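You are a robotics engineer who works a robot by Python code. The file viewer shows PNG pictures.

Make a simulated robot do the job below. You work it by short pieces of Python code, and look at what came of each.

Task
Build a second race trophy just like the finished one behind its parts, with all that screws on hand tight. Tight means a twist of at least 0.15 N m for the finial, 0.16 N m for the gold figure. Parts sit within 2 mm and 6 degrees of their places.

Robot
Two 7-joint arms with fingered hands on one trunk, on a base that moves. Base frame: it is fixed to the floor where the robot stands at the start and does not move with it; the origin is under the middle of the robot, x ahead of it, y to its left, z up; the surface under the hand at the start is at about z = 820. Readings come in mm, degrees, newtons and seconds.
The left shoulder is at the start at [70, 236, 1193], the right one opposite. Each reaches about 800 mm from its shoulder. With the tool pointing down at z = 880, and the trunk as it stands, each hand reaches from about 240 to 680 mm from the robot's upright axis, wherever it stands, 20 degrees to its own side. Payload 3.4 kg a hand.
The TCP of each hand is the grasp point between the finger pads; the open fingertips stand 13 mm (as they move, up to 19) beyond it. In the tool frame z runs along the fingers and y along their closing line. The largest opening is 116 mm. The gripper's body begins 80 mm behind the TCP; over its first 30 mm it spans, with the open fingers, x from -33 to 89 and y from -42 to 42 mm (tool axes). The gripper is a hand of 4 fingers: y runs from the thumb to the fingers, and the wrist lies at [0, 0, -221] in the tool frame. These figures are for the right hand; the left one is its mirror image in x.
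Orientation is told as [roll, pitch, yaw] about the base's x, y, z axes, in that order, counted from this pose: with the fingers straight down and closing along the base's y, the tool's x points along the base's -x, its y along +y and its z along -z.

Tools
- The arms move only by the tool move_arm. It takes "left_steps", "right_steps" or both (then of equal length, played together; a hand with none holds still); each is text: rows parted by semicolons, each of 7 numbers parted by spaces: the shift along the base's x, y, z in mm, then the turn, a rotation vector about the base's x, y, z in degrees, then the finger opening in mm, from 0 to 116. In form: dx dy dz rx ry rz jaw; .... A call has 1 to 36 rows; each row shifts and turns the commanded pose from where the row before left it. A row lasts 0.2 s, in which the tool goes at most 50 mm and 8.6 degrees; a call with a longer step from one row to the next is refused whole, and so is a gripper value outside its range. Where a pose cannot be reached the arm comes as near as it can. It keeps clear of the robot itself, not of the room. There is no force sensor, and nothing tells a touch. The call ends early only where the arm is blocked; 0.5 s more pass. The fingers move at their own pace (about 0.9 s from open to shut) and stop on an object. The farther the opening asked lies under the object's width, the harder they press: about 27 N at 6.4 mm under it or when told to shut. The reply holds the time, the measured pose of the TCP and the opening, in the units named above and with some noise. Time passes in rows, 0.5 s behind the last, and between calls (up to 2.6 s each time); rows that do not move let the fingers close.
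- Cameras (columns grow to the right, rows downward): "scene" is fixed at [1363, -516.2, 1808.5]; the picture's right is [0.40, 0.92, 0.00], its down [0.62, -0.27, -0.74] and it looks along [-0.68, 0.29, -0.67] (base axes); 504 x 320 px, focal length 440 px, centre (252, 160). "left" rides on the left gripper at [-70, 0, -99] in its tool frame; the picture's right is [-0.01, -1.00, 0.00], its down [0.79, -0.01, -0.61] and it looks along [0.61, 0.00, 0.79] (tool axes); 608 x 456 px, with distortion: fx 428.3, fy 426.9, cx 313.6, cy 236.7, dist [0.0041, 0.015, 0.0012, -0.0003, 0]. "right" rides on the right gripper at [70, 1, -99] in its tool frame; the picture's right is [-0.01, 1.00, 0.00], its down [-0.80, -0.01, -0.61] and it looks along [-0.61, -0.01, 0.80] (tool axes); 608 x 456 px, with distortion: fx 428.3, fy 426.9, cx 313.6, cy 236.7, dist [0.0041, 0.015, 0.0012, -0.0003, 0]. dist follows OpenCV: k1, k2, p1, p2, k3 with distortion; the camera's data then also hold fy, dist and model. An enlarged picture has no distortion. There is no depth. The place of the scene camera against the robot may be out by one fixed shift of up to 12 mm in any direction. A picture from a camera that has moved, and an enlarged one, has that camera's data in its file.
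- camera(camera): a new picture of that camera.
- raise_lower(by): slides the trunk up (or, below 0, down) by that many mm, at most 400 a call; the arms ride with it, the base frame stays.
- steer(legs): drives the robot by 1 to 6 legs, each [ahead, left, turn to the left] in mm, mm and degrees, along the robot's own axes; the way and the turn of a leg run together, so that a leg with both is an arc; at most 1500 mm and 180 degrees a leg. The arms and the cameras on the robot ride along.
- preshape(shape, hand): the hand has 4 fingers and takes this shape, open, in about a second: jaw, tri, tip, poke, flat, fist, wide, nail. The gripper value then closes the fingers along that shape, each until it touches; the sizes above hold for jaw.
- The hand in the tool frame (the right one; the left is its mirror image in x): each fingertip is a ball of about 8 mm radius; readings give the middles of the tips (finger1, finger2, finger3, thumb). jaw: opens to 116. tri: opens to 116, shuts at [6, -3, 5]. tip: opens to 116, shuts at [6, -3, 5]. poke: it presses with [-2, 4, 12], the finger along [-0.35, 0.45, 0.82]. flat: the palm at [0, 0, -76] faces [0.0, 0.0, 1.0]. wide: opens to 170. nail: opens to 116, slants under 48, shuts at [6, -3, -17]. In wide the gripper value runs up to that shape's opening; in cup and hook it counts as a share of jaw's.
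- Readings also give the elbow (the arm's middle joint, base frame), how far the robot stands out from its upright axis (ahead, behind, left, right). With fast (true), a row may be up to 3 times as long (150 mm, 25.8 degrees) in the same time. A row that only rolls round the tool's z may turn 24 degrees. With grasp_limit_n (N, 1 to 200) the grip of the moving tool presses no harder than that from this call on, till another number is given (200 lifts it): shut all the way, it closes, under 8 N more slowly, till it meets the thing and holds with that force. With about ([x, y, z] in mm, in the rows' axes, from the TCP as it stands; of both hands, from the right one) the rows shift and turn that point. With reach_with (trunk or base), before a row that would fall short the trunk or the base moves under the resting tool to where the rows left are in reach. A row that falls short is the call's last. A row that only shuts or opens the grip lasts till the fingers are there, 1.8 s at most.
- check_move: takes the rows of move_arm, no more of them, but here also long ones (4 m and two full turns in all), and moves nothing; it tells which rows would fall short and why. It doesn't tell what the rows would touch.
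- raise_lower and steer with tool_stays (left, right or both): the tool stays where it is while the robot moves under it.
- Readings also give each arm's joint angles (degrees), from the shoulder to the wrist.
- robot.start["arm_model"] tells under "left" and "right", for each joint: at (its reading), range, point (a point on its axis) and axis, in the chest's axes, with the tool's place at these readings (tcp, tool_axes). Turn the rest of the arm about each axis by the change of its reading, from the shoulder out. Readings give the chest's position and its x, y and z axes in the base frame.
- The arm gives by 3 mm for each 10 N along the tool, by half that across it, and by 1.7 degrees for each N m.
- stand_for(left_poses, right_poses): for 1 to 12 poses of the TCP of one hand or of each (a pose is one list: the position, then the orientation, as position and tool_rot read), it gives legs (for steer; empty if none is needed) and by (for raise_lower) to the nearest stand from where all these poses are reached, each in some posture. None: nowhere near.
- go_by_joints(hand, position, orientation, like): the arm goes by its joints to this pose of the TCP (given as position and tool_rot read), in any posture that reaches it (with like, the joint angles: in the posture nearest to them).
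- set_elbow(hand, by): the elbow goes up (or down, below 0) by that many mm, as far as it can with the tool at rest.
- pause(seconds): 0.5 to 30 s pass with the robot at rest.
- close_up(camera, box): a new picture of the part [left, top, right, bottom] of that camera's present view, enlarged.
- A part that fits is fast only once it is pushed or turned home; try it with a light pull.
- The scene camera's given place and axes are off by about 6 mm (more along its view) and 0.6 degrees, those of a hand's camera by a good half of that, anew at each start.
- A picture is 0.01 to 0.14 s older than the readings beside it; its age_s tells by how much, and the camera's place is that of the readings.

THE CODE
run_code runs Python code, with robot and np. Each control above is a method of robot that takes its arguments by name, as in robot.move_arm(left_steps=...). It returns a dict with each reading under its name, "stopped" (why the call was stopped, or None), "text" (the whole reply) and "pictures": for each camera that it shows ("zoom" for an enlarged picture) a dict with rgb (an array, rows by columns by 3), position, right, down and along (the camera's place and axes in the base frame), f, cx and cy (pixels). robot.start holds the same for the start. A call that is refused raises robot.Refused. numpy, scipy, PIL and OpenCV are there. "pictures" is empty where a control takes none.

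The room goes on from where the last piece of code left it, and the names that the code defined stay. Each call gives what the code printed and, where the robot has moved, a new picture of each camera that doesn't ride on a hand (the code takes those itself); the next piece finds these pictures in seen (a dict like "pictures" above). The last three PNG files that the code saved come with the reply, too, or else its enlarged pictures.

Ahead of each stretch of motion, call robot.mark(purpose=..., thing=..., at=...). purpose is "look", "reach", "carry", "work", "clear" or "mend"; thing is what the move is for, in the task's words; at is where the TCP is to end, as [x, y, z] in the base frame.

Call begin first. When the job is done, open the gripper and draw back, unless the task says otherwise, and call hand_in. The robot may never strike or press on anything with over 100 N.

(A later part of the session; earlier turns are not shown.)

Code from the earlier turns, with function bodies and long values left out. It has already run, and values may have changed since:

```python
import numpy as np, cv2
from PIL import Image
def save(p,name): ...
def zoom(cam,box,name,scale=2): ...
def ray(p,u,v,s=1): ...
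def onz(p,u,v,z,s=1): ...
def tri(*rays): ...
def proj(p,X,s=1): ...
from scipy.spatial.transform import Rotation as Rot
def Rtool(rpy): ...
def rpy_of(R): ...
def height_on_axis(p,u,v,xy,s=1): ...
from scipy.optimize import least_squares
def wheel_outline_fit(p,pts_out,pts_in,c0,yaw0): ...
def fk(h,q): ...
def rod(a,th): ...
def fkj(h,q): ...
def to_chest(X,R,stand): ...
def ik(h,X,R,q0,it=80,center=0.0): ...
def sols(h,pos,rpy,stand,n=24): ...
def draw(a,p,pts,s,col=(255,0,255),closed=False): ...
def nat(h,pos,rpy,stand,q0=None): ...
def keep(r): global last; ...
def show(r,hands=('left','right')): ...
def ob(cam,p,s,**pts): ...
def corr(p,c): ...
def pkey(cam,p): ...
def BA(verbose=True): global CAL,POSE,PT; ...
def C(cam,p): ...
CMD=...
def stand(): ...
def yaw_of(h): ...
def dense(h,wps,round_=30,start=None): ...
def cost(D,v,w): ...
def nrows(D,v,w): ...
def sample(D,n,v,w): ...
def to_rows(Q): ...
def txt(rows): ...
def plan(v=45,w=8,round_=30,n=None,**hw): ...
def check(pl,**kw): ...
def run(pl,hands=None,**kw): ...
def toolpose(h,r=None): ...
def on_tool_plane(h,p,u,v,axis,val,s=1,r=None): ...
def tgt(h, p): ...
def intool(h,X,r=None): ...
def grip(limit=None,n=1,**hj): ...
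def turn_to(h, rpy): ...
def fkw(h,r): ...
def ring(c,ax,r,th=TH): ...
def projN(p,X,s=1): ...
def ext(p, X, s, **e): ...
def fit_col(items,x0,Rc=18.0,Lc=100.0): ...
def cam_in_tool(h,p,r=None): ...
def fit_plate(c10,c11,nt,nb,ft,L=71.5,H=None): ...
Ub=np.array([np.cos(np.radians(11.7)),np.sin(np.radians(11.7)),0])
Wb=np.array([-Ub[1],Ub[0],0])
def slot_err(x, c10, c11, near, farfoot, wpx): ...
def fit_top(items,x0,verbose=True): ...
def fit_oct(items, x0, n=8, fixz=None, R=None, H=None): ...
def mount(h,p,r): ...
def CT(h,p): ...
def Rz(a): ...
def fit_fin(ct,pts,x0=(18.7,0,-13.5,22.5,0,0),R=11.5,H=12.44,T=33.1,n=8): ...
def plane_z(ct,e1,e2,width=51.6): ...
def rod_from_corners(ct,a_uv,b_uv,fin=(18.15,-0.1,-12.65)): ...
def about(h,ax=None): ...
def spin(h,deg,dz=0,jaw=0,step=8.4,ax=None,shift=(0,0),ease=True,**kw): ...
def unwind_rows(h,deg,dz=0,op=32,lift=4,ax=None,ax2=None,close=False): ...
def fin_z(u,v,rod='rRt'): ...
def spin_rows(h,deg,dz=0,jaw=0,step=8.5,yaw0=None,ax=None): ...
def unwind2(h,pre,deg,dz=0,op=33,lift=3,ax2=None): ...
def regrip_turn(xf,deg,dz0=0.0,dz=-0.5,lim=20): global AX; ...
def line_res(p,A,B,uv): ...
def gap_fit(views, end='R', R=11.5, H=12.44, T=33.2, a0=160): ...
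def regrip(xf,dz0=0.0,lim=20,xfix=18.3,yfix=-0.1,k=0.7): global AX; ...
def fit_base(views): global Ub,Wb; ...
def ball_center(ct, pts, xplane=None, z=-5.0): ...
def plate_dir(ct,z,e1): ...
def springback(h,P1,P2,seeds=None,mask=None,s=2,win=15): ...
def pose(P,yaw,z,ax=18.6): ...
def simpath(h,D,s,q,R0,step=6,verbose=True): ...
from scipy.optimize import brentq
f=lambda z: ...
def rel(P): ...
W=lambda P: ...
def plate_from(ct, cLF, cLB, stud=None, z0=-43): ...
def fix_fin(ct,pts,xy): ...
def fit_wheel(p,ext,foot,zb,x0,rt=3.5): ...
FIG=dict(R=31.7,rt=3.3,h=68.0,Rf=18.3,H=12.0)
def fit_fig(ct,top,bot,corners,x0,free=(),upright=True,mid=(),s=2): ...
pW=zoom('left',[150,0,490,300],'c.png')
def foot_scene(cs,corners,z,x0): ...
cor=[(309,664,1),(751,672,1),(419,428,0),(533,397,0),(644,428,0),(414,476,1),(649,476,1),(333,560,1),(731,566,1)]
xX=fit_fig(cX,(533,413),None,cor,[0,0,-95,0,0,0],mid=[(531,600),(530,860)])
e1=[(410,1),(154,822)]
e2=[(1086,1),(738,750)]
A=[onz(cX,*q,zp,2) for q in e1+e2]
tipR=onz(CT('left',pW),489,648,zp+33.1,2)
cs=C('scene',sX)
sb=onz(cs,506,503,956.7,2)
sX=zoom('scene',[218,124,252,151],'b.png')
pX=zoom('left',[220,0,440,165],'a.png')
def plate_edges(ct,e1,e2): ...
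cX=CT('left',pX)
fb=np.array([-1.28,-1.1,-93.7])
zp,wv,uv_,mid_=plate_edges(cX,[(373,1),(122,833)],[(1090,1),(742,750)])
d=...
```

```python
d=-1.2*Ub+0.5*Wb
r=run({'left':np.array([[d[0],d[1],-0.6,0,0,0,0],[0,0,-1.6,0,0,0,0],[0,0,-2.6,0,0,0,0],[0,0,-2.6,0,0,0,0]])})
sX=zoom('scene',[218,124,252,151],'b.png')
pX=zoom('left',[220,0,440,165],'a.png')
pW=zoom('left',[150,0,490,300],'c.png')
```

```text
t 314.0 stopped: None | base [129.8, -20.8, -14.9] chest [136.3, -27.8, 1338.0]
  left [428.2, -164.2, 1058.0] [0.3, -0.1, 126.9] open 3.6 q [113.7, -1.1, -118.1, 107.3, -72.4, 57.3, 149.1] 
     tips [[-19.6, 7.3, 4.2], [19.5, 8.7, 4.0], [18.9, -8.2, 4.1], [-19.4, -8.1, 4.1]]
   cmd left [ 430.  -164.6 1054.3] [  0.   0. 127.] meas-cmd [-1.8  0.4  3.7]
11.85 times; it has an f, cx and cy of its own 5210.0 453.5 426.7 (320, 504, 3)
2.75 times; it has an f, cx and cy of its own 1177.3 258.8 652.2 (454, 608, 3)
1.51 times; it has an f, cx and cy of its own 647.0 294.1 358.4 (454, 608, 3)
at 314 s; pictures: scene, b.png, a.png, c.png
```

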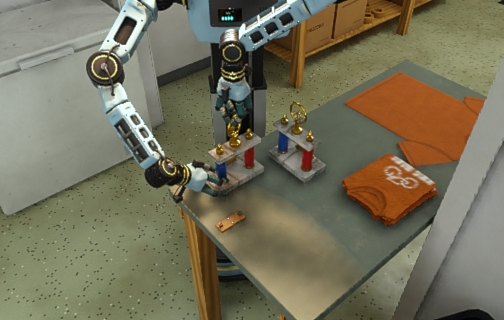

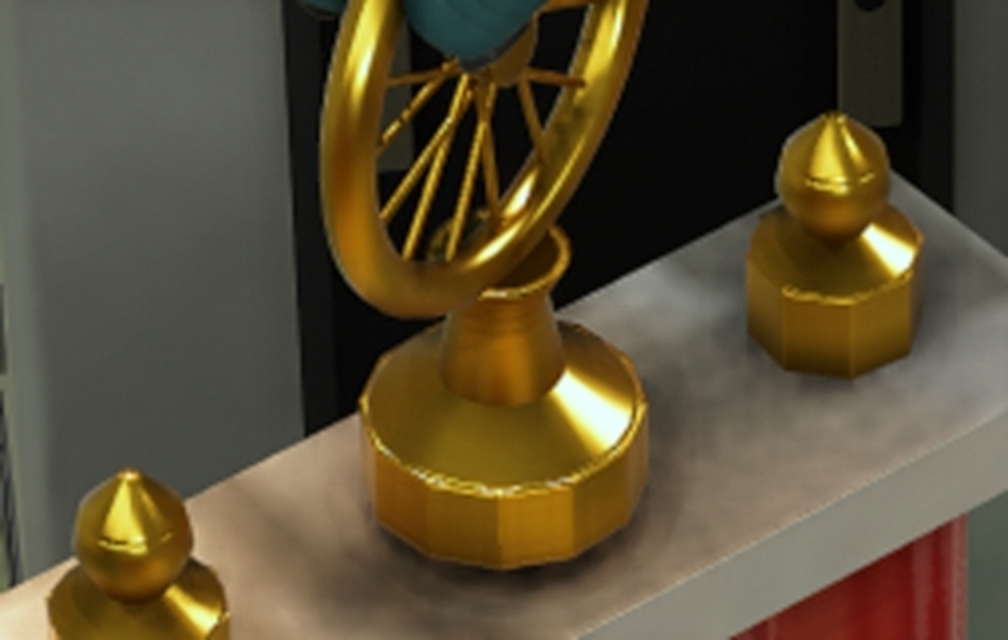

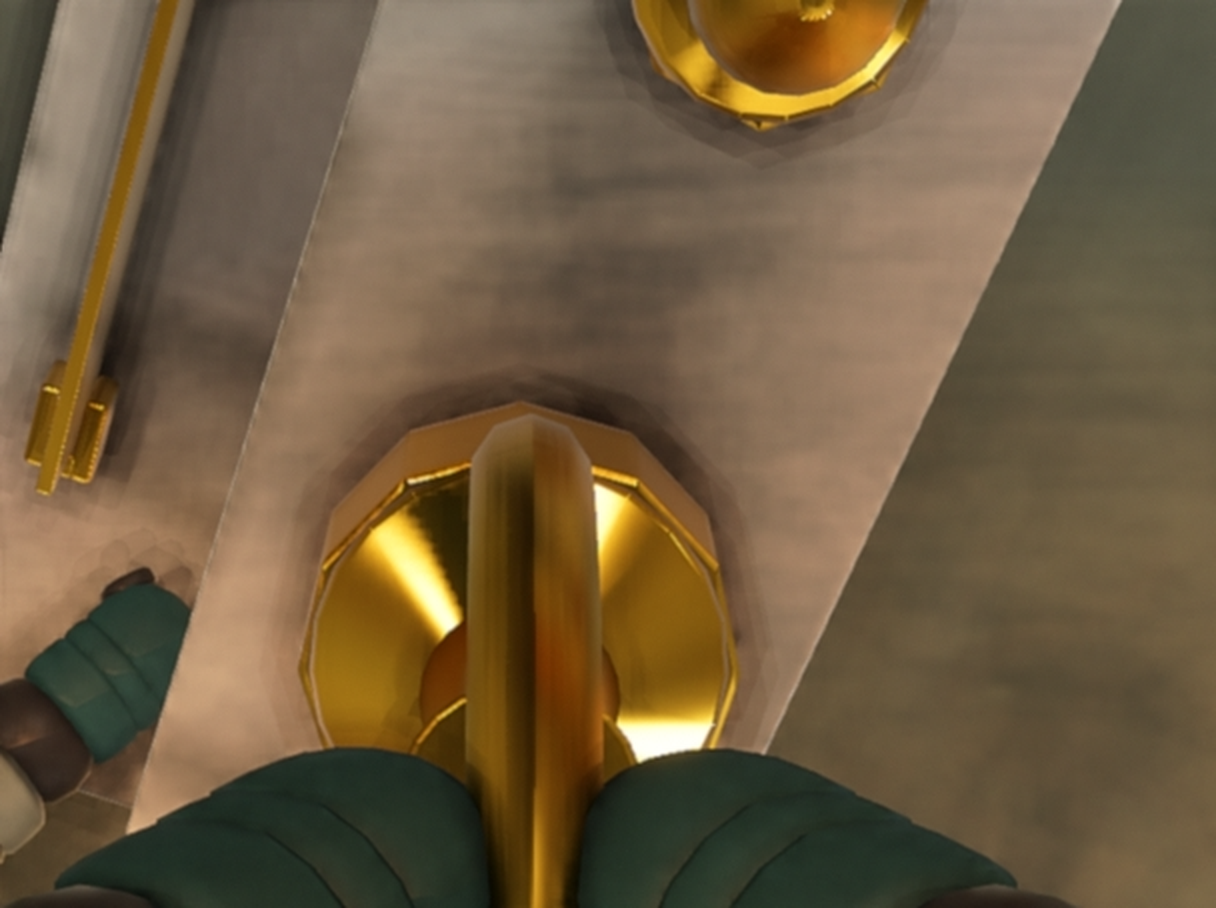

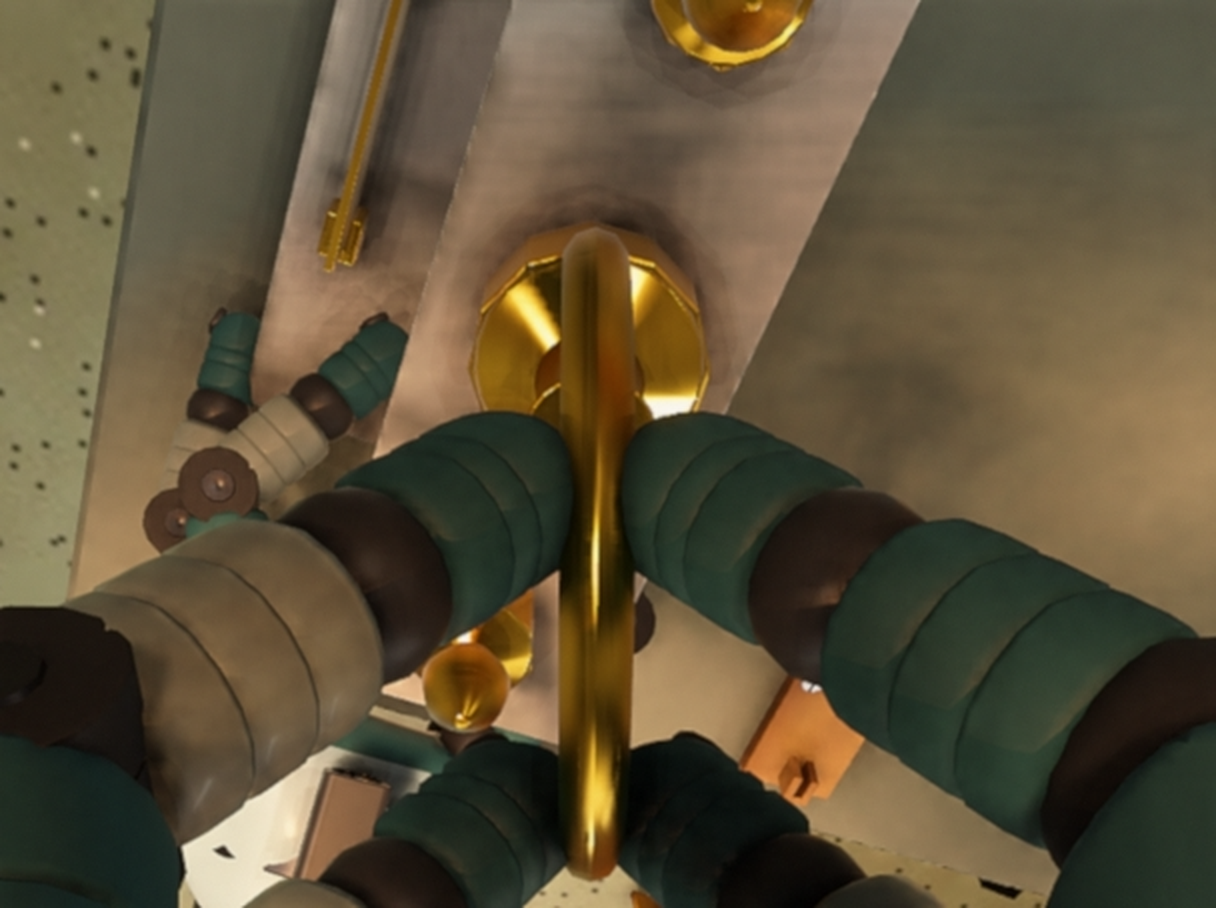

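```python
cX=CT('left',pX)
cor=[(298,669,1),(740,677,1),(411,432,0),(522,402,0),(634,433,0),(404,480,1),(638,481,1),(323,565,1),(720,570,1)]
xX=fit_fig(cX,(532,416),None,cor,[0,0,-95,0,0,0],upright=False,mid=[(535,600),(535,860)])
zp,wv,uv_,mid_=plate_edges(cX,[(381,1),(128,830)],[(1122,1),(765,752)])
print('gap',xX[2]-zp,'across',(xX[:3]-mid_)@uv_)
cs=C('scene',sX)
for g in (3,4,5):
    x,e=foot_scene(cs,[(427,556,0),(500,570,0),(575,558,0),(378,526,0),(628,523,0),(358,403,1),(648,403,1)],956.7+g,[430,-167,127]); d=np.r_[x[:2]-sb[:2],0]; print(g,x.round(2),round(e,2),'across',(d@Ub).round(2),'along',(d@Wb).round(2))
show(last,('right',))
sT=zoom('scene',[192,140,262,200],'c.png')
```

```text
figure bottom xyz,yaw,tilts [ -1.68  -0.15 -93.7   -0.74  -0.15   0.4 ] [] rms 0.139
gap 4.843108932985032 across 0.09503950235110312
3 [ 427.96 -164.31  126.59] 0.26 across -1.44 along 1.08
4 [ 429.07 -164.73  126.59] 0.25 across -0.5 along 0.36
5 [ 430.17 -165.14  126.58] 0.24 across 0.44 along -0.36
t 314.0 stopped: None | base [129.8, -20.8, -14.9] chest [136.3, -27.8, 1338.0]
  right [438.4, -234.1, 850.4] [0.1, -51.9, 106.5] open 68.7 q [51.9, 39.6, -99.2, 68.2, -46.9, 61.7, -31.5] 
     tips [[19.5, 55.9, 4.4], [-19.4, 20.3, 3.3], [-19.0, -31.9, 5.9], [19.0, -50.4, 4.2]]
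5.33 times; it has an f, cx and cy of its own 2344.5 385.3 106.7 (320, 504, 3)
at 314 s; pictures: c.png
```

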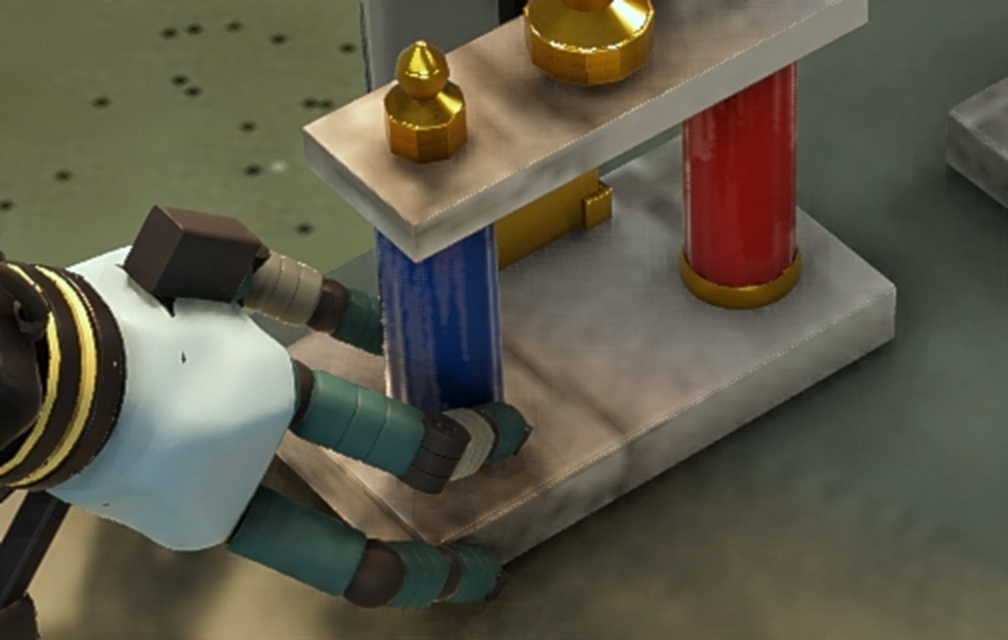

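```python
robot.mark(purpose='work',thing='gold figure',at=[430,-165,1053])
r=spin('left',-300,dz=-1.7,jaw=0,ax=np.array([-0.7,0,0]))
sX=zoom('scene',[218,124,252,151],'b.png')
pW=zoom('left',[150,0,490,300],'c.png')
```

```text
t 321.8 stopped: None | base [129.8, -20.8, -14.9] chest [136.2, -28.2, 1338.1]
  left [428.3, -166.1, 1056.6] [-0.1, -0.3, -173.1] open 4.3 q [98.4, 4.9, -106.9, 107.0, -86.5, 72.1, -147.9] 
     tips [[-19.6, 7.3, 4.2], [19.1, 8.2, 3.2], [18.3, -9.4, 4.0], [-19.4, -8.1, 4.1]]
   cmd [ 429.8 -165.3 1052.6] [   0.    0. -173.] meas-cmd [-1.5 -0.8  4. ]
11.85 times; it has an f, cx and cy of its own 5210.0 453.5 426.7 (320, 504, 3)
1.51 times; it has an f, cx and cy of its own 647.0 294.1 358.4 (454, 608, 3)
at 322 s; pictures: scene, b.png, c.png
```

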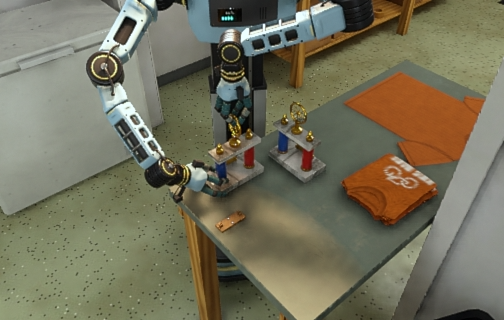

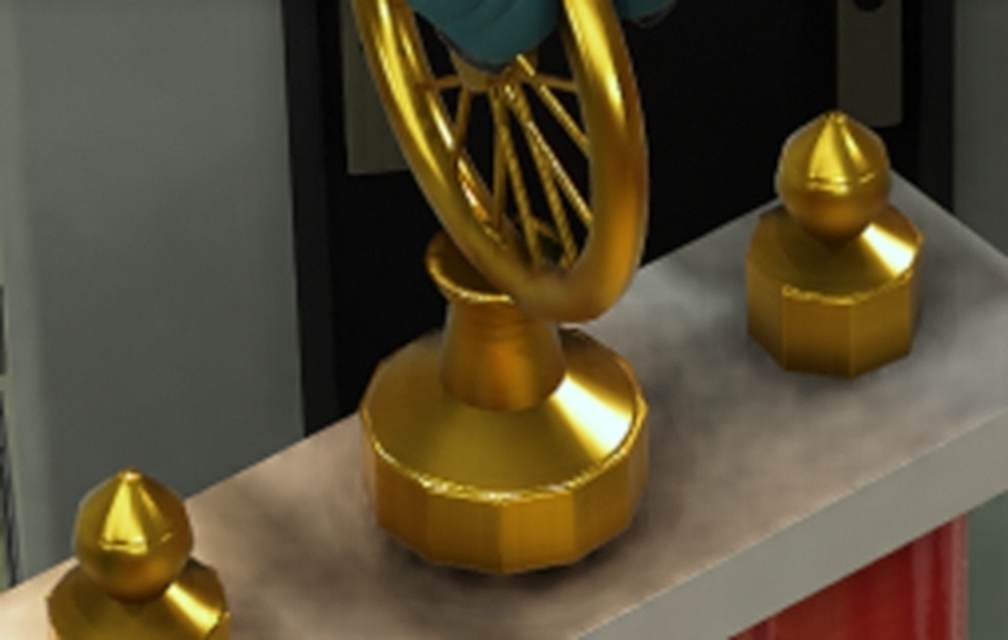

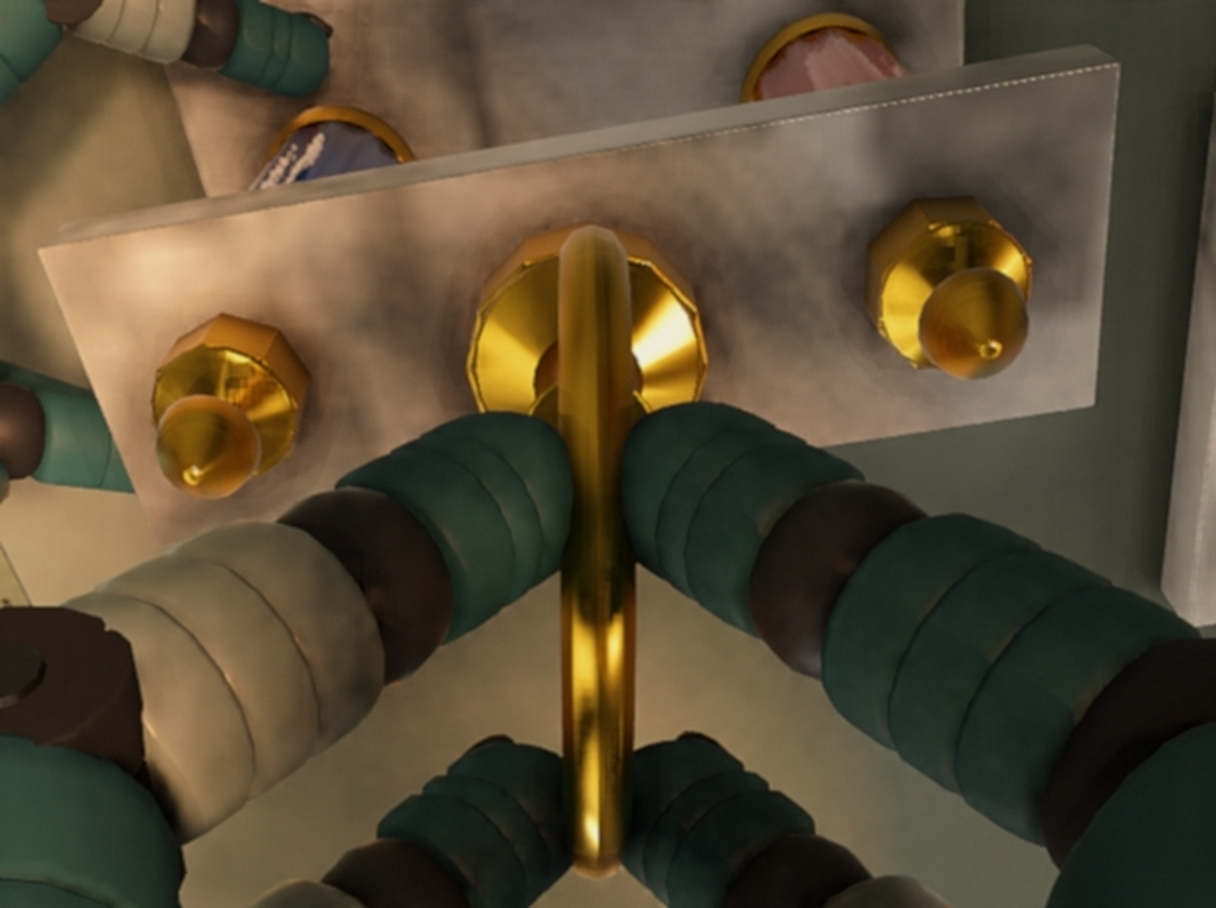

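```python
def roll(deg,jaw):
    n=int(np.ceil((abs(deg)-26)/23.0)); prof=np.array([13]+[(abs(deg)-26)/n]*n+[13.0])*np.sign(deg)
    return [[0,0,0,0,0,a,jaw] for a in prof]
def half_turn(shift=(0,0,0),fwd=180,back=180,op=58,cl=7):
    rows=[[0,0,0,0,0,0,op]]
    rb=roll(back,op); rb[0][:3]=shift
    if np.any(shift): rb[0][5]=8; rb[-1][5]+=5
    rows+=rb+[[0,0,0,0,0,0,36],[0,0,0,0,0,0,cl]]
    if fwd: rows+=roll(-fwd,cl)
    return {'left':np.array(rows,float)}
def foot_v(p,u0=470,u1=540,v0=520,v1=640):
    g=p['rgb'].astype(float); sat=(g[...,0]-g[...,2])/(g[...,0]+g[...,2]+20); col=sat[v0//2:v1//2,u0//2:u1//2].mean(1)
    hi=np.median(col[:8]); lo=np.median(col[-6:]); th=(hi+lo)/2; i=np.where(col>th)[0].max(); return (v0//2+i+(col[i]-th)/(col[i]-col[i+1])+0.5)*2
print('foot v',foot_v(sX))
pl=half_turn(shift=(0.7,0.1,0)); check(pl)
robot.mark(purpose='work',thing='gold figure',at=[430,-165,1053])
r=run(pl)
sX=zoom('scene',[218,124,252,151],'b.png'); print('foot v',foot_v(sX))
pW=zoom('left',[150,0,490,300],'c.png')
```

```text
foot v 570.6559897480314
{'left': 21} every row is in reach
left fingertips at the last pose, as now bent (base frame): [[411.0, -175.0, 1054.0], [449.0, -171.0, 1054.0], [447.0, -154.0, 1054.0], [409.0, -158.0, 1054.0]]
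t 329.5 stopped: None | base [129.8, -20.8, -14.9] chest [133.8, -26.7, 1339.1]
  left [427.8, -164.8, 1058.3] [0.0, 0.0, -173.2] open 6.1 q [98.6, 5.0, -106.9, 107.0, -86.5, 72.1, -148.0] 
     tips [[-19.1, 13.0, 5.8], [18.6, 11.9, 4.8], [18.9, -11.3, 5.1], [-19.0, -12.6, 5.0]]
   cmd left [ 430.5 -165.2 1052.6] [   0.    0. -173.] meas-cmd [-2.7  0.4  5.7]
11.85 times; it has an f, cx and cy of its own 5210.0 453.5 426.7 (320, 504, 3)
foot v 573.5399976581165
1.51 times; it has an f, cx and cy of its own 647.0 294.1 358.4 (454, 608, 3)
at 329 s; pictures: scene, b.png, c.png
```

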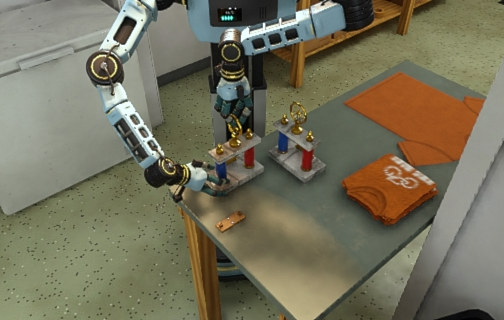

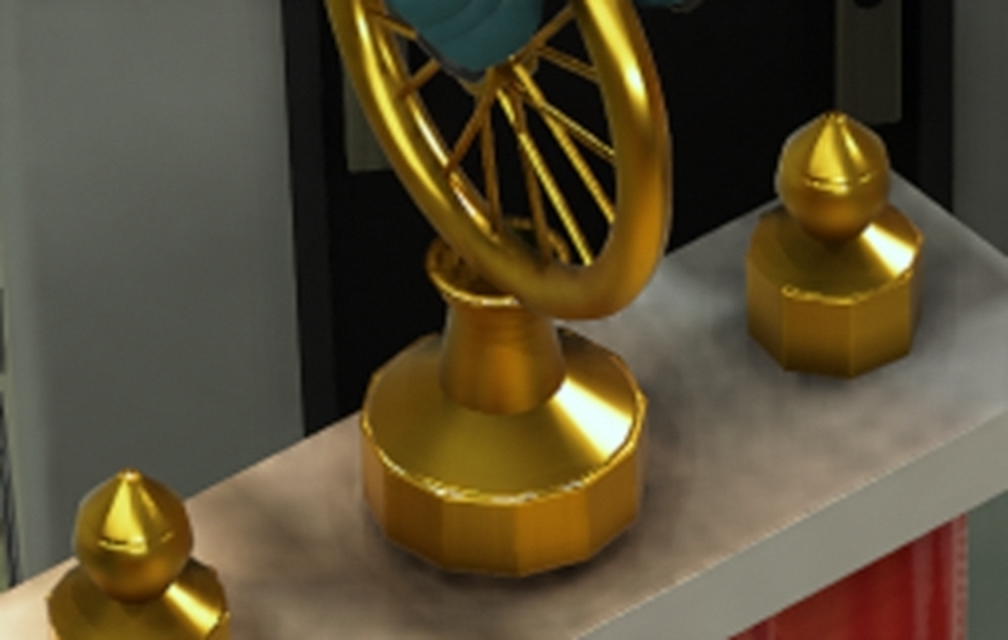

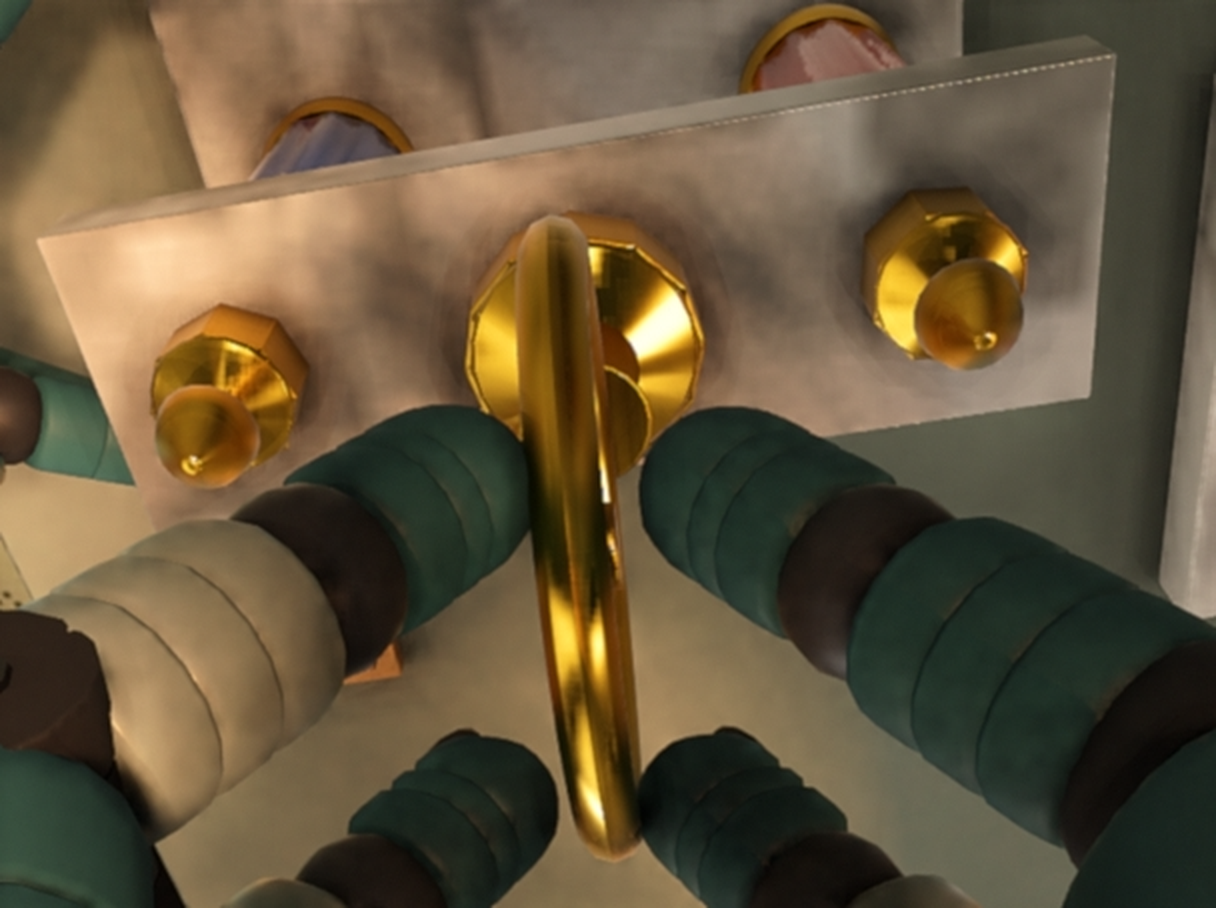

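```python
vs=[foot_v(sX)]
for k in range(4):
    robot.mark(purpose='work',thing='gold figure',at=[430,-165,float(round(CMD['left']['p'][2]-0.8))])
    r=run(half_turn(shift=(0,0,-0.8)))
    sX=zoom('scene',[218,124,252,151],'b.png'); vs.append(foot_v(sX)); print('foot v',np.round(vs,1))
    if r['stopped'] or not (1.2<vs[-1]-vs[-2]<5.5): print('unexpected'); break
pW=zoom('left',[150,0,490,300],'c.png')
```

```text
t 336.5 stopped: None | base [129.8, -20.8, -14.9] chest [135.1, -27.8, 1342.2]
  left [428.8, -167.2, 1057.0] [0.0, 0.1, -173.2] open 9.7 q [98.2, 4.6, -107.4, 106.8, -87.0, 71.8, -147.9] 
     tips [[-19.1, 9.5, 2.9], [19.0, 7.4, 2.0], [19.0, -10.3, 3.3], [-19.3, -9.3, 3.7]]
   cmd left [ 430.5 -165.2 1051.8] [   0.    0. -173.] meas-cmd [-1.7 -2.   5.2]
11.85 times; it has an f, cx and cy of its own 5210.0 453.5 426.7 (320, 504, 3)
foot v [573.5 576.2]
t 344.1 stopped: None | base [129.8, -20.8, -14.9] chest [135.6, -27.4, 1338.7]
  left [428.8, -165.3, 1056.0] [0.1, 0.0, -173.2] open 9.0 q [98.3, 5.1, -106.9, 107.0, -86.8, 72.1, -148.1] 
     tips [[-19.1, 9.5, 2.9], [18.8, 8.8, 2.9], [19.0, -10.3, 3.3], [-19.3, -9.3, 3.7]]
   cmd left [ 430.5 -165.2 1051. ] [   0.    0. -173.] meas-cmd [-1.7 -0.1  5. ]
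11.85 times; it has an f, cx and cy of its own 5210.0 453.5 426.7 (320, 504, 3)
foot v [573.5 576.2 578.9]
t 351.7 stopped: None | base [129.8, -20.9, -14.9] chest [135.3, -27.6, 1339.8]
  left [428.9, -167.0, 1055.8] [0.1, 0.2, -173.4] open 10.1 q [97.8, 5.2, -106.9, 107.2, -87.7, 72.2, -147.8] 
     tips [[-19.1, 9.5, 2.9], [19.4, 8.1, 3.1], [19.1, -9.2, 3.2], [-19.3, -9.3, 3.7]]
   cmd left [ 430.5 -165.2 1050.2] [   0.    0. -173.] meas-cmd [-1.6 -1.8  5.6]
11.85 times; it has an f, cx and cy of its own 5210.0 453.5 426.7 (320, 504, 3)
foot v [573.5 576.2 578.9 581.8]
t 359.2 stopped: None | base [129.8, -20.8, -14.9] chest [135.4, -27.9, 1336.2]
  left [428.0, -165.9, 1054.5] [-0.1, 0.1, -173.0] open 10.0 q [98.4, 4.8, -107.1, 107.0, -86.8, 72.0, -147.7] 
     tips [[-19.1, 9.5, 2.9], [19.4, 8.1, 3.1], [19.0, -9.3, 3.3], [-19.3, -9.3, 3.7]]
   cmd left [ 430.5 -165.2 1049.4] [   0.    0. -173.] meas-cmd [-2.5 -0.7  5.1]
11.85 times; it has an f, cx and cy of its own 5210.0 453.5 426.7 (320, 504, 3)
foot v [573.5 576.2 578.9 581.8 583.7]
1.51 times; it has an f, cx and cy of its own 647.0 294.1 358.4 (454, 608, 3)
at 359 s; pictures: scene, b.png, c.png
```

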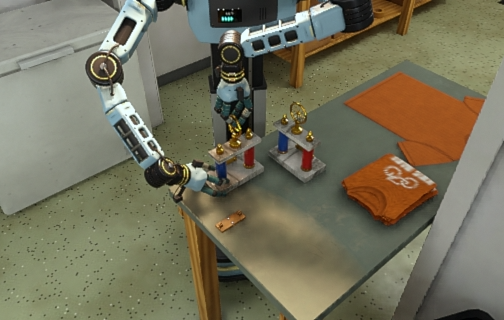

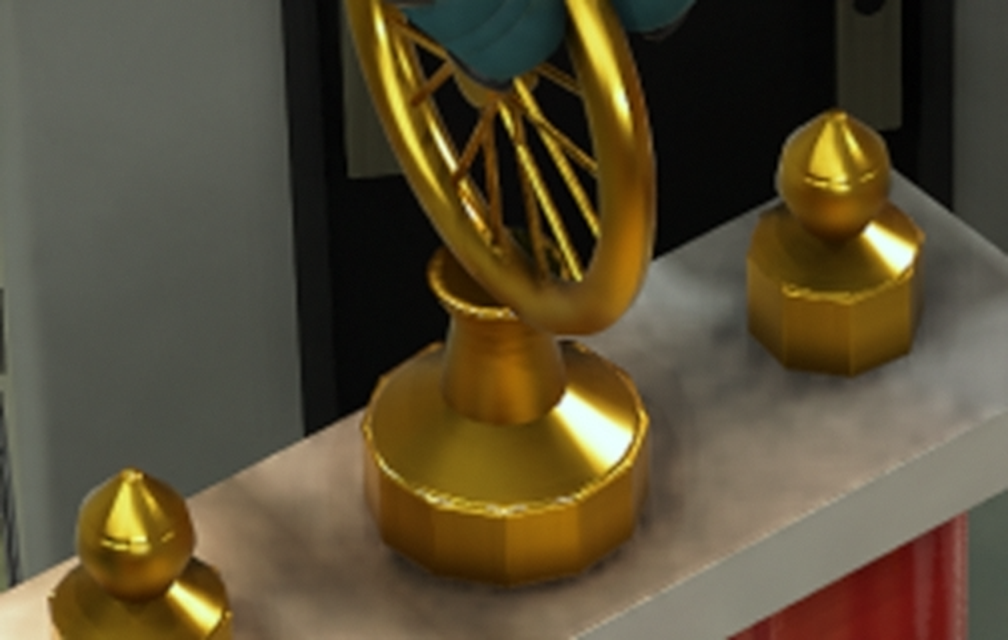

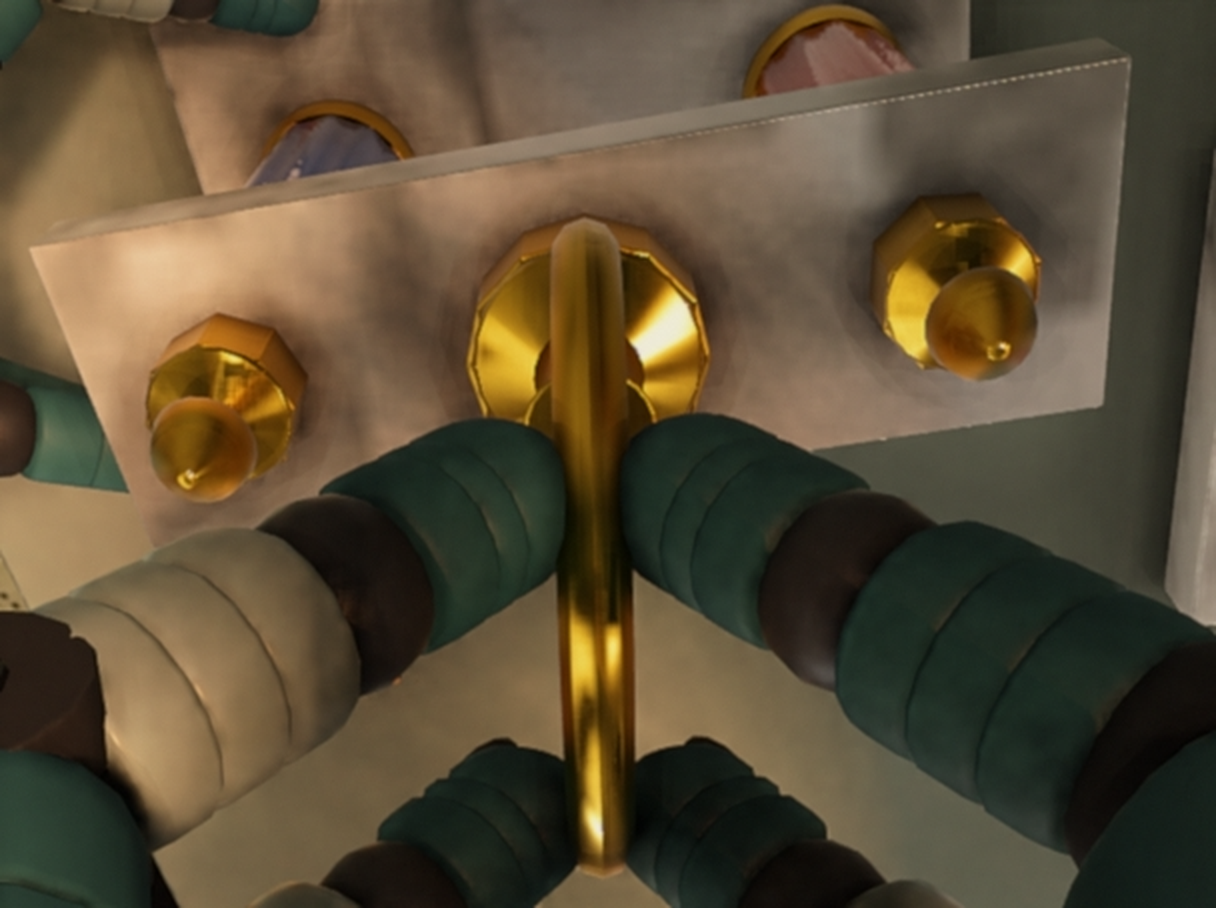

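```python
def plate3(ct,pts,s=2):
    M=dict(RF=(-25.8,-79.8,0),LF=(-25.8,79.8,0),LB=(25.8,79.8,0),RB=(25.8,-79.8,0),tL=(-0.95,53.8,33.1),tR=(-1.0,-55.8,33.1))
    def res(x):
        Rm=Rot.from_rotvec([x[4],x[5],0],degrees=True).as_matrix()@Rz(x[3]); out=[x[4]*0.5,x[5]*0.5]
        for k,uv in pts.items():
            X=Rm@np.array(M[k])+x[:3]; out+=list((proj(ct,X,s)-uv)/s/ct['f']*np.linalg.norm(X-ct['position']))
        return out
    r=least_squares(res,[0,0,-96,17-yaw_of('left'),0,0]); print('plate',r.x.round(2),'rms',np.sqrt(np.mean(r.fun**2)).round(3)); return r.x
cW=CT('left',pW)
xp=plate3(cW,dict(RF=(30,247),LF=(1131,57),LB=(1103,406),tL=(998,352),tR=(186,481)))
cor=[(467,359,1),(712,355,1),(523,233,0),(584,215,0),(646,229,0),(478,304,1),(697,298,1)]
xW=fit_fig(cW,(584,220),(600,876),cor,[0,0,-95,0,0,0],upright=False,mid=[(591,400),(596,600)])
print('gap free',xW[2]-xp[2],'on axis',xW[2]-xp[2]-(xW[0]-xp[0])/0.372)
# scene: plate pose from finial corners, then foot height on the stud axis
cs=C('scene',sX)
def scene_gap(cs,finL,finR,foot,M=None):
    M=M or dict(L=(-0.95,53.8),R=(-1.0,-55.8))
    def res(x):
        out=[]; R0=Rz(x[2]); c=np.array([x[0],x[1],956.7])
        for key,pts,a0 in (('L',finL,x[3]),('R',finR,x[4]),('F',foot,x[5])):
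            n,Rr,H=(12,FIG['Rf'],FIG['H']) if key=='F' else (8,11.5,12.44); o=c+(np.array([0,0,x[6]]) if key=='F' else R0@np.r_[M[key],0]); a=np.radians(a0)+np.arange(n)*2*np.pi/n
            for u,v,lv in pts:
                X=o[None]+[[0,0,33.1]] if lv=='tip' else o+np.c_[Rr*np.cos(a),Rr*np.sin(a),np.full(n,lv*H)]
                uv,z=projN(cs,X,2); i=np.argmin(np.linalg.norm(uv-[u,v],axis=1)); out+=list((uv[i]-[u,v])/2/cs['f']*z[i])
        return out
    best=min((least_squares(res,[429.6,-165,17,a,b,c,1.3]) for a in (0,22) for b in (0,22) for c in (0,15)),key=lambda r:r.cost); print(best.x.round(2),np.sqrt(np.mean(best.fun**2)).round(3)); return best.x
x=scene_gap(cs,[(784,368,0),(850,376,0),(910,352,0),(749,335,0),(838,112,'tip')],[(131,470,'tip')],[(431,574,0),(505,586,0),(579,572,0),(380,542,0),(633,537,0),(361,419,1),(652,417,1)])
```

```text
plate [ -0.55   0.05 -95.48 189.35   0.01  -0.26] rms 0.242
figure bottom xyz,yaw,tilts [ -0.31   0.02 -93.95   1.48   0.16  -0.06] [] rms 0.253
gap free 1.5313229524528396 on axis 0.8973528218535519
[  428.33  -164.12    15.75   -12.82 -2304.03     7.25     0.71] 0.292
at 359 s; pictures: none, as the robot has not moved
```

```python
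robot.mark(purpose='work',thing='gold figure',at=[430,-165,1049])
r=run(half_turn(shift=(0,0,-0.5)))
sX=zoom('scene',[218,124,252,151],'b.png'); vs.append(foot_v(sX)); print('foot v',np.round(vs,1))
if not r['stopped'] and abs(r['left_tool_rot'][2]+173.1)<0.5:
    r=run(half_turn(shift=(0,0,-0.4),fwd=95))
    sX=zoom('scene',[218,124,252,151],'b.png'); vs.append(foot_v(sX)); print('foot v',np.round(vs,1))
pW=zoom('left',[150,0,490,300],'c.png')
```

```text
t 366.8 stopped: None | base [129.8, -20.8, -14.9] chest [134.5, -28.6, 1339.8]
  left [428.3, -165.9, 1054.6] [-0.2, 0.1, -173.4] open 9.2 q [97.6, 4.8, -107.0, 106.6, -87.4, 72.3, -148.0] 
     tips [[-19.1, 9.5, 2.9], [18.7, 8.7, 3.5], [19.0, -9.3, 3.3], [-19.3, -9.3, 3.7]]
   cmd left [ 430.5 -165.2 1048.9] [   0.    0. -173.] meas-cmd [-2.2 -0.7  5.7]
11.85 times; it has an f, cx and cy of its own 5210.0 453.5 426.7 (320, 504, 3)
foot v [573.5 576.2 578.9 581.8 583.7 586.5]
t 373.5 stopped: None | base [129.7, -20.8, -14.9] chest [133.9, -26.4, 1339.5]
  left [428.8, -163.9, 1056.0] [0.1, 0.0, -86.9] open 8.8 q [99.8, 4.4, -108.5, 106.7, -85.5, 70.4, -62.0] 
     tips [[-19.8, 20.1, 7.1], [18.5, 11.2, 4.5], [19.3, -19.5, 6.7], [-18.9, -10.0, 3.6]]
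   cmd left [ 430.5 -165.2 1048.5] [  0.   0. -88.] meas-cmd [-1.7  1.3  7.5]
11.85 times; it has an f, cx and cy of its own 5210.0 453.5 426.7 (320, 504, 3)
foot v [573.5 576.2 578.9 581.8 583.7 586.5 599.6]
1.51 times; it has an f, cx and cy of its own 647.0 294.1 358.4 (454, 608, 3)
at 373 s; pictures: scene, b.png, c.png
```

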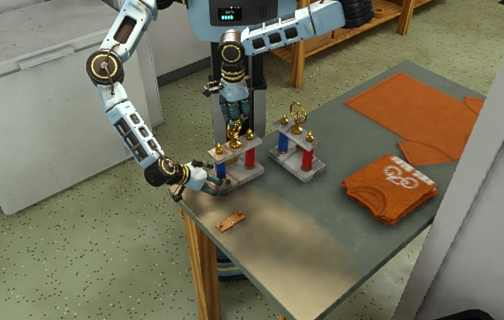

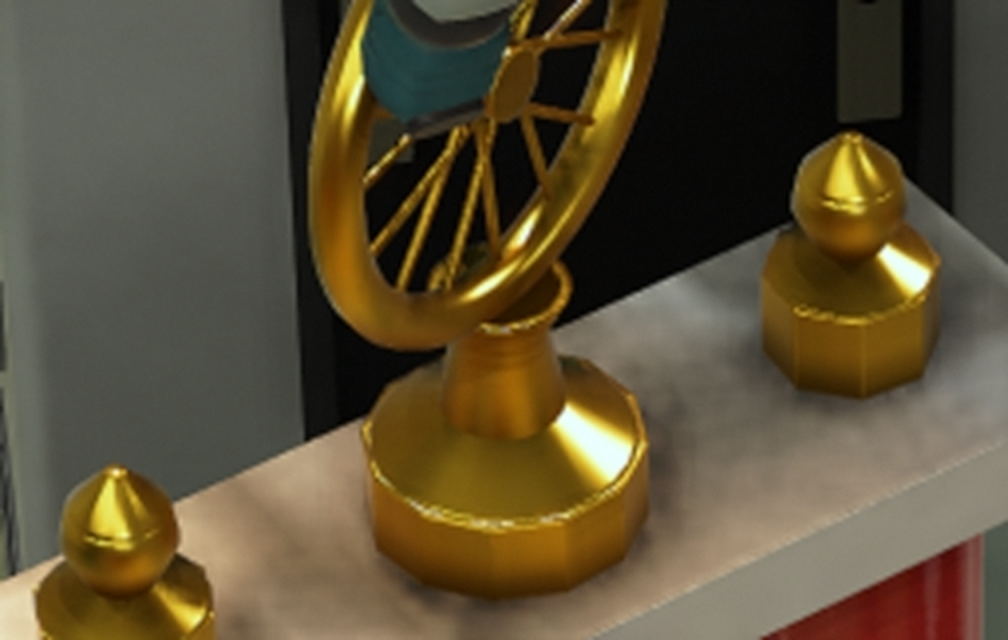

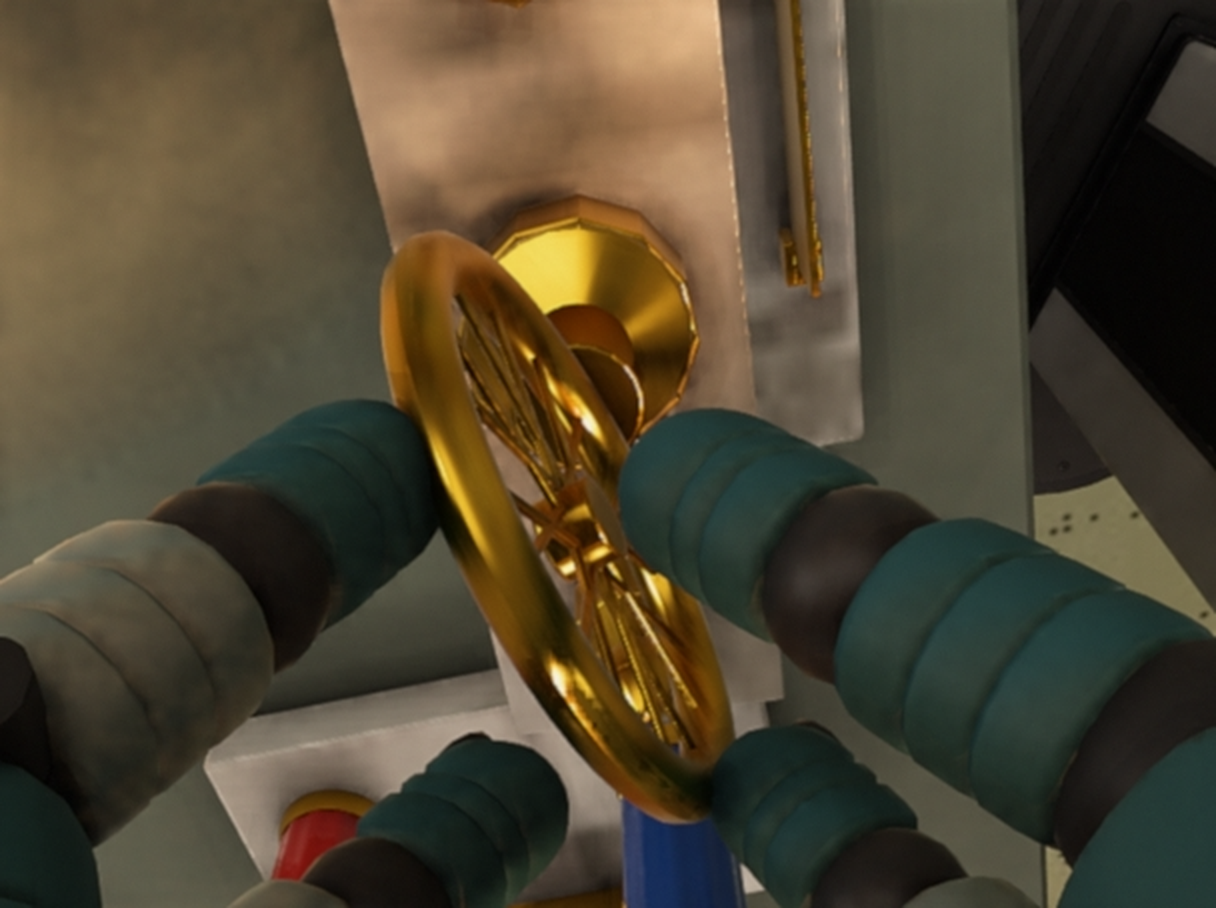

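```python
cW=CT('left',pW)
cor=[(579,196,0),(638,213,0),(521,212,0),(579,219,1),(642,237,1),(700,337,1),(688,281,1)]
xW=fit_fig(cW,(441,230),(683,822),cor,[0,0,-95,28,0,0],upright=False)
zp,wv,uv_,mid_=plate_edges(cW,[(329,1),(392,247)],[(718,1),(755,410)]); dpl=np.degrees(np.arctan2(wv[1],wv[0])); print('plate z',zp,'dir in hand',dpl,'wheel - plate',xW[3]-dpl, 'plate world',dpl+last['left_tool_rot'][2]+180)
print(last['text'])
zb=[0,0,608,456]
L1=[robot.close_up(camera='left',box=zb)['pictures']['zoom'] for i in range(4)]
m1=np.mean([p['rgb'] for p in L1],0).astype(np.uint8); Image.fromarray(m1).resize((1216,m1.shape[0]*2),Image.LANCZOS).save('a.png')
sT=zoom('scene',[185,105,285,200],'b.png')
```

```text
figure bottom xyz,yaw,tilts [  1.15   1.33 -97.3   29.97   0.01   0.27] [] rms 0.267
plate z -97.71137201184055 dir in hand 9.476037054560877 wheel - plate 20.489592355113725 plate world 102.57603705456087
clock: 373.5
left_position: [428.8, -163.9, 1056.0]
left_tool_rot: [0.1, 0.0, -86.9]
left_opening: 8.8
left_shape: tri
left_fingertips: [[-19.8, 20.1, 7.1], [18.5, 11.2, 4.5], [19.3, -19.5, 6.7], [-18.9, -10.0, 3.6]]
left_joint angles: [99.8, 4.4, -108.5, 106.7, -85.5, 70.4, -62.0]
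left_elbow: [520.7, 110.8, 1379.9]
right_position: [436.0, -234.8, 850.3]
right_tool_rot: [0.2, -51.9, 106.3]
right_opening: 81.9
right_shape: jaw
right_fingertips: [[19.1, 55.8, 3.7], [-19.3, 42.3, 6.3], [-19.1, -40.3, 5.8], [19.9, -51.4, 3.4]]
right_joint angles: [51.6, 39.7, -99.1, 68.0, -46.7, 61.5, -31.7]
right_elbow: [270.1, -461.4, 1194.5]
left joints allow a turn about the tool's z of: [100.0, -240.0]
trunk travel left (down, up): [-845.0, 95.0]
robot x, y, heading: [129.7, -20.8, -14.9]
stands out: [492.0, 263.0, 299.0, 457.0]
chest position: [133.9, -26.4, 1339.5]
chest axes: [[0.966, -0.2586, -0.0016], [0.2586, 0.966, 0.0006], [0.0013, -0.001, 1.0]]
3.37 times; it has an f, cx and cy of its own 1480.7 309.3 185.3 (320, 504, 3)
at 373 s; pictures: a.png, b.png
```

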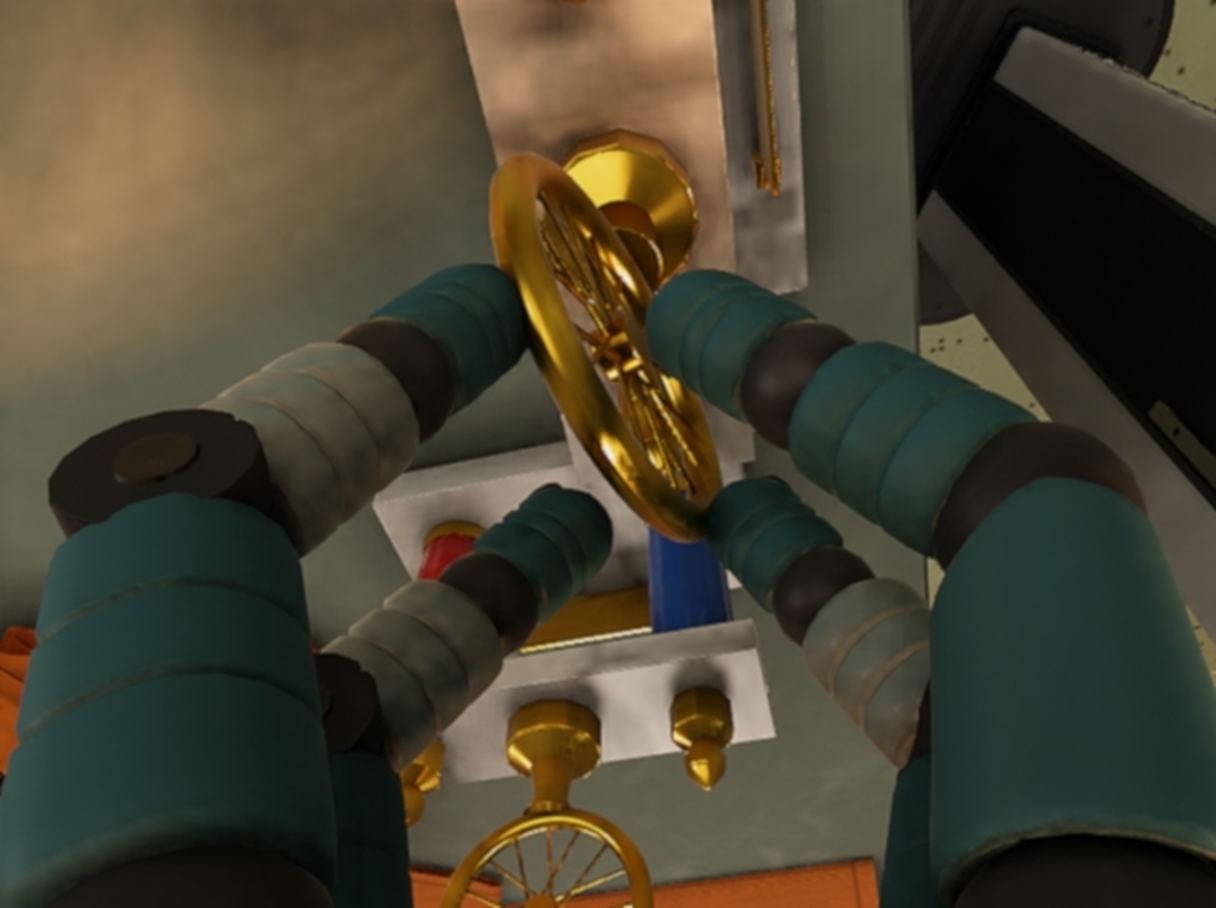

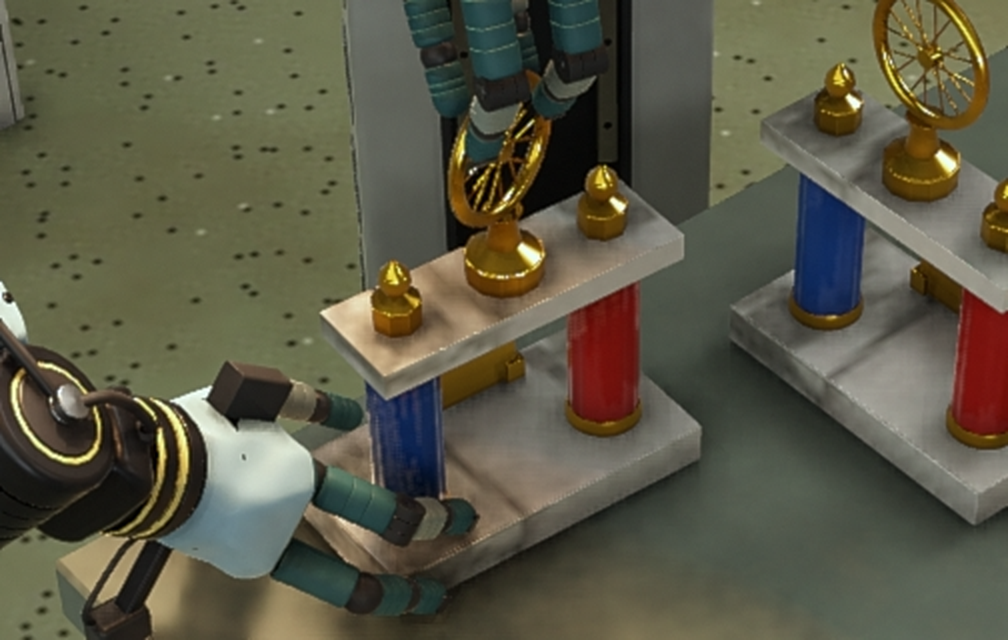

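```python
robot.mark(purpose='clear',thing='gold figure',at=[430,-165,1049])
grip(None,1,left=54)
L2=[robot.close_up(camera='left',box=zb)['pictures']['zoom'] for i in range(4)]
x=springback('left',L1,L2,[(1185,60),(940,345),(985,345),(1015,25),(1160,410),(930,195),(866,865)],win=21)
print('torque',x[2]/1.7)
pW=zoom('left',[150,0,490,300],'c.png')
sT=zoom('scene',[185,105,285,200],'b.png')
```

```text
t 374.7 stopped: None | base [129.8, -20.9, -14.9] chest [132.9, -27.6, 1339.7]
  left [428.3, -165.0, 1053.5] [0.1, 0.1, -88.1] open 53.9 q [99.6, 4.3, -108.6, 106.6, -85.7, 70.3, -63.1] 
     tips [[-19.6, 34.7, 4.6], [18.9, 34.7, 5.5], [18.9, -36.1, 4.8], [-19.3, -35.3, 3.8]]
   cmd left [ 430.5 -165.2 1048.5] [  0.   0. -88.] meas-cmd [-2.2  0.2  5. ]
flow [[3.0, -6.900000095367432], [0.8999999761581421, -0.699999988079071], [-13.699999809265137, -15.199999809265137], [1.7000000476837158, -5.099999904632568], [5.699999809265137, -4.599999904632568], [2.299999952316284, -3.5999999046325684], [8.800000190734863, -0.800000011920929]]
hand turned (hand axes, deg) [-0.15 -0.01 -1.21] rms px 4.2
torque -0.7103049461655906
1.51 times; it has an f, cx and cy of its own 647.0 294.1 358.4 (454, 608, 3)
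3.37 times; it has an f, cx and cy of its own 1480.7 309.3 185.3 (320, 504, 3)
at 375 s; pictures: scene, c.png, b.png
```

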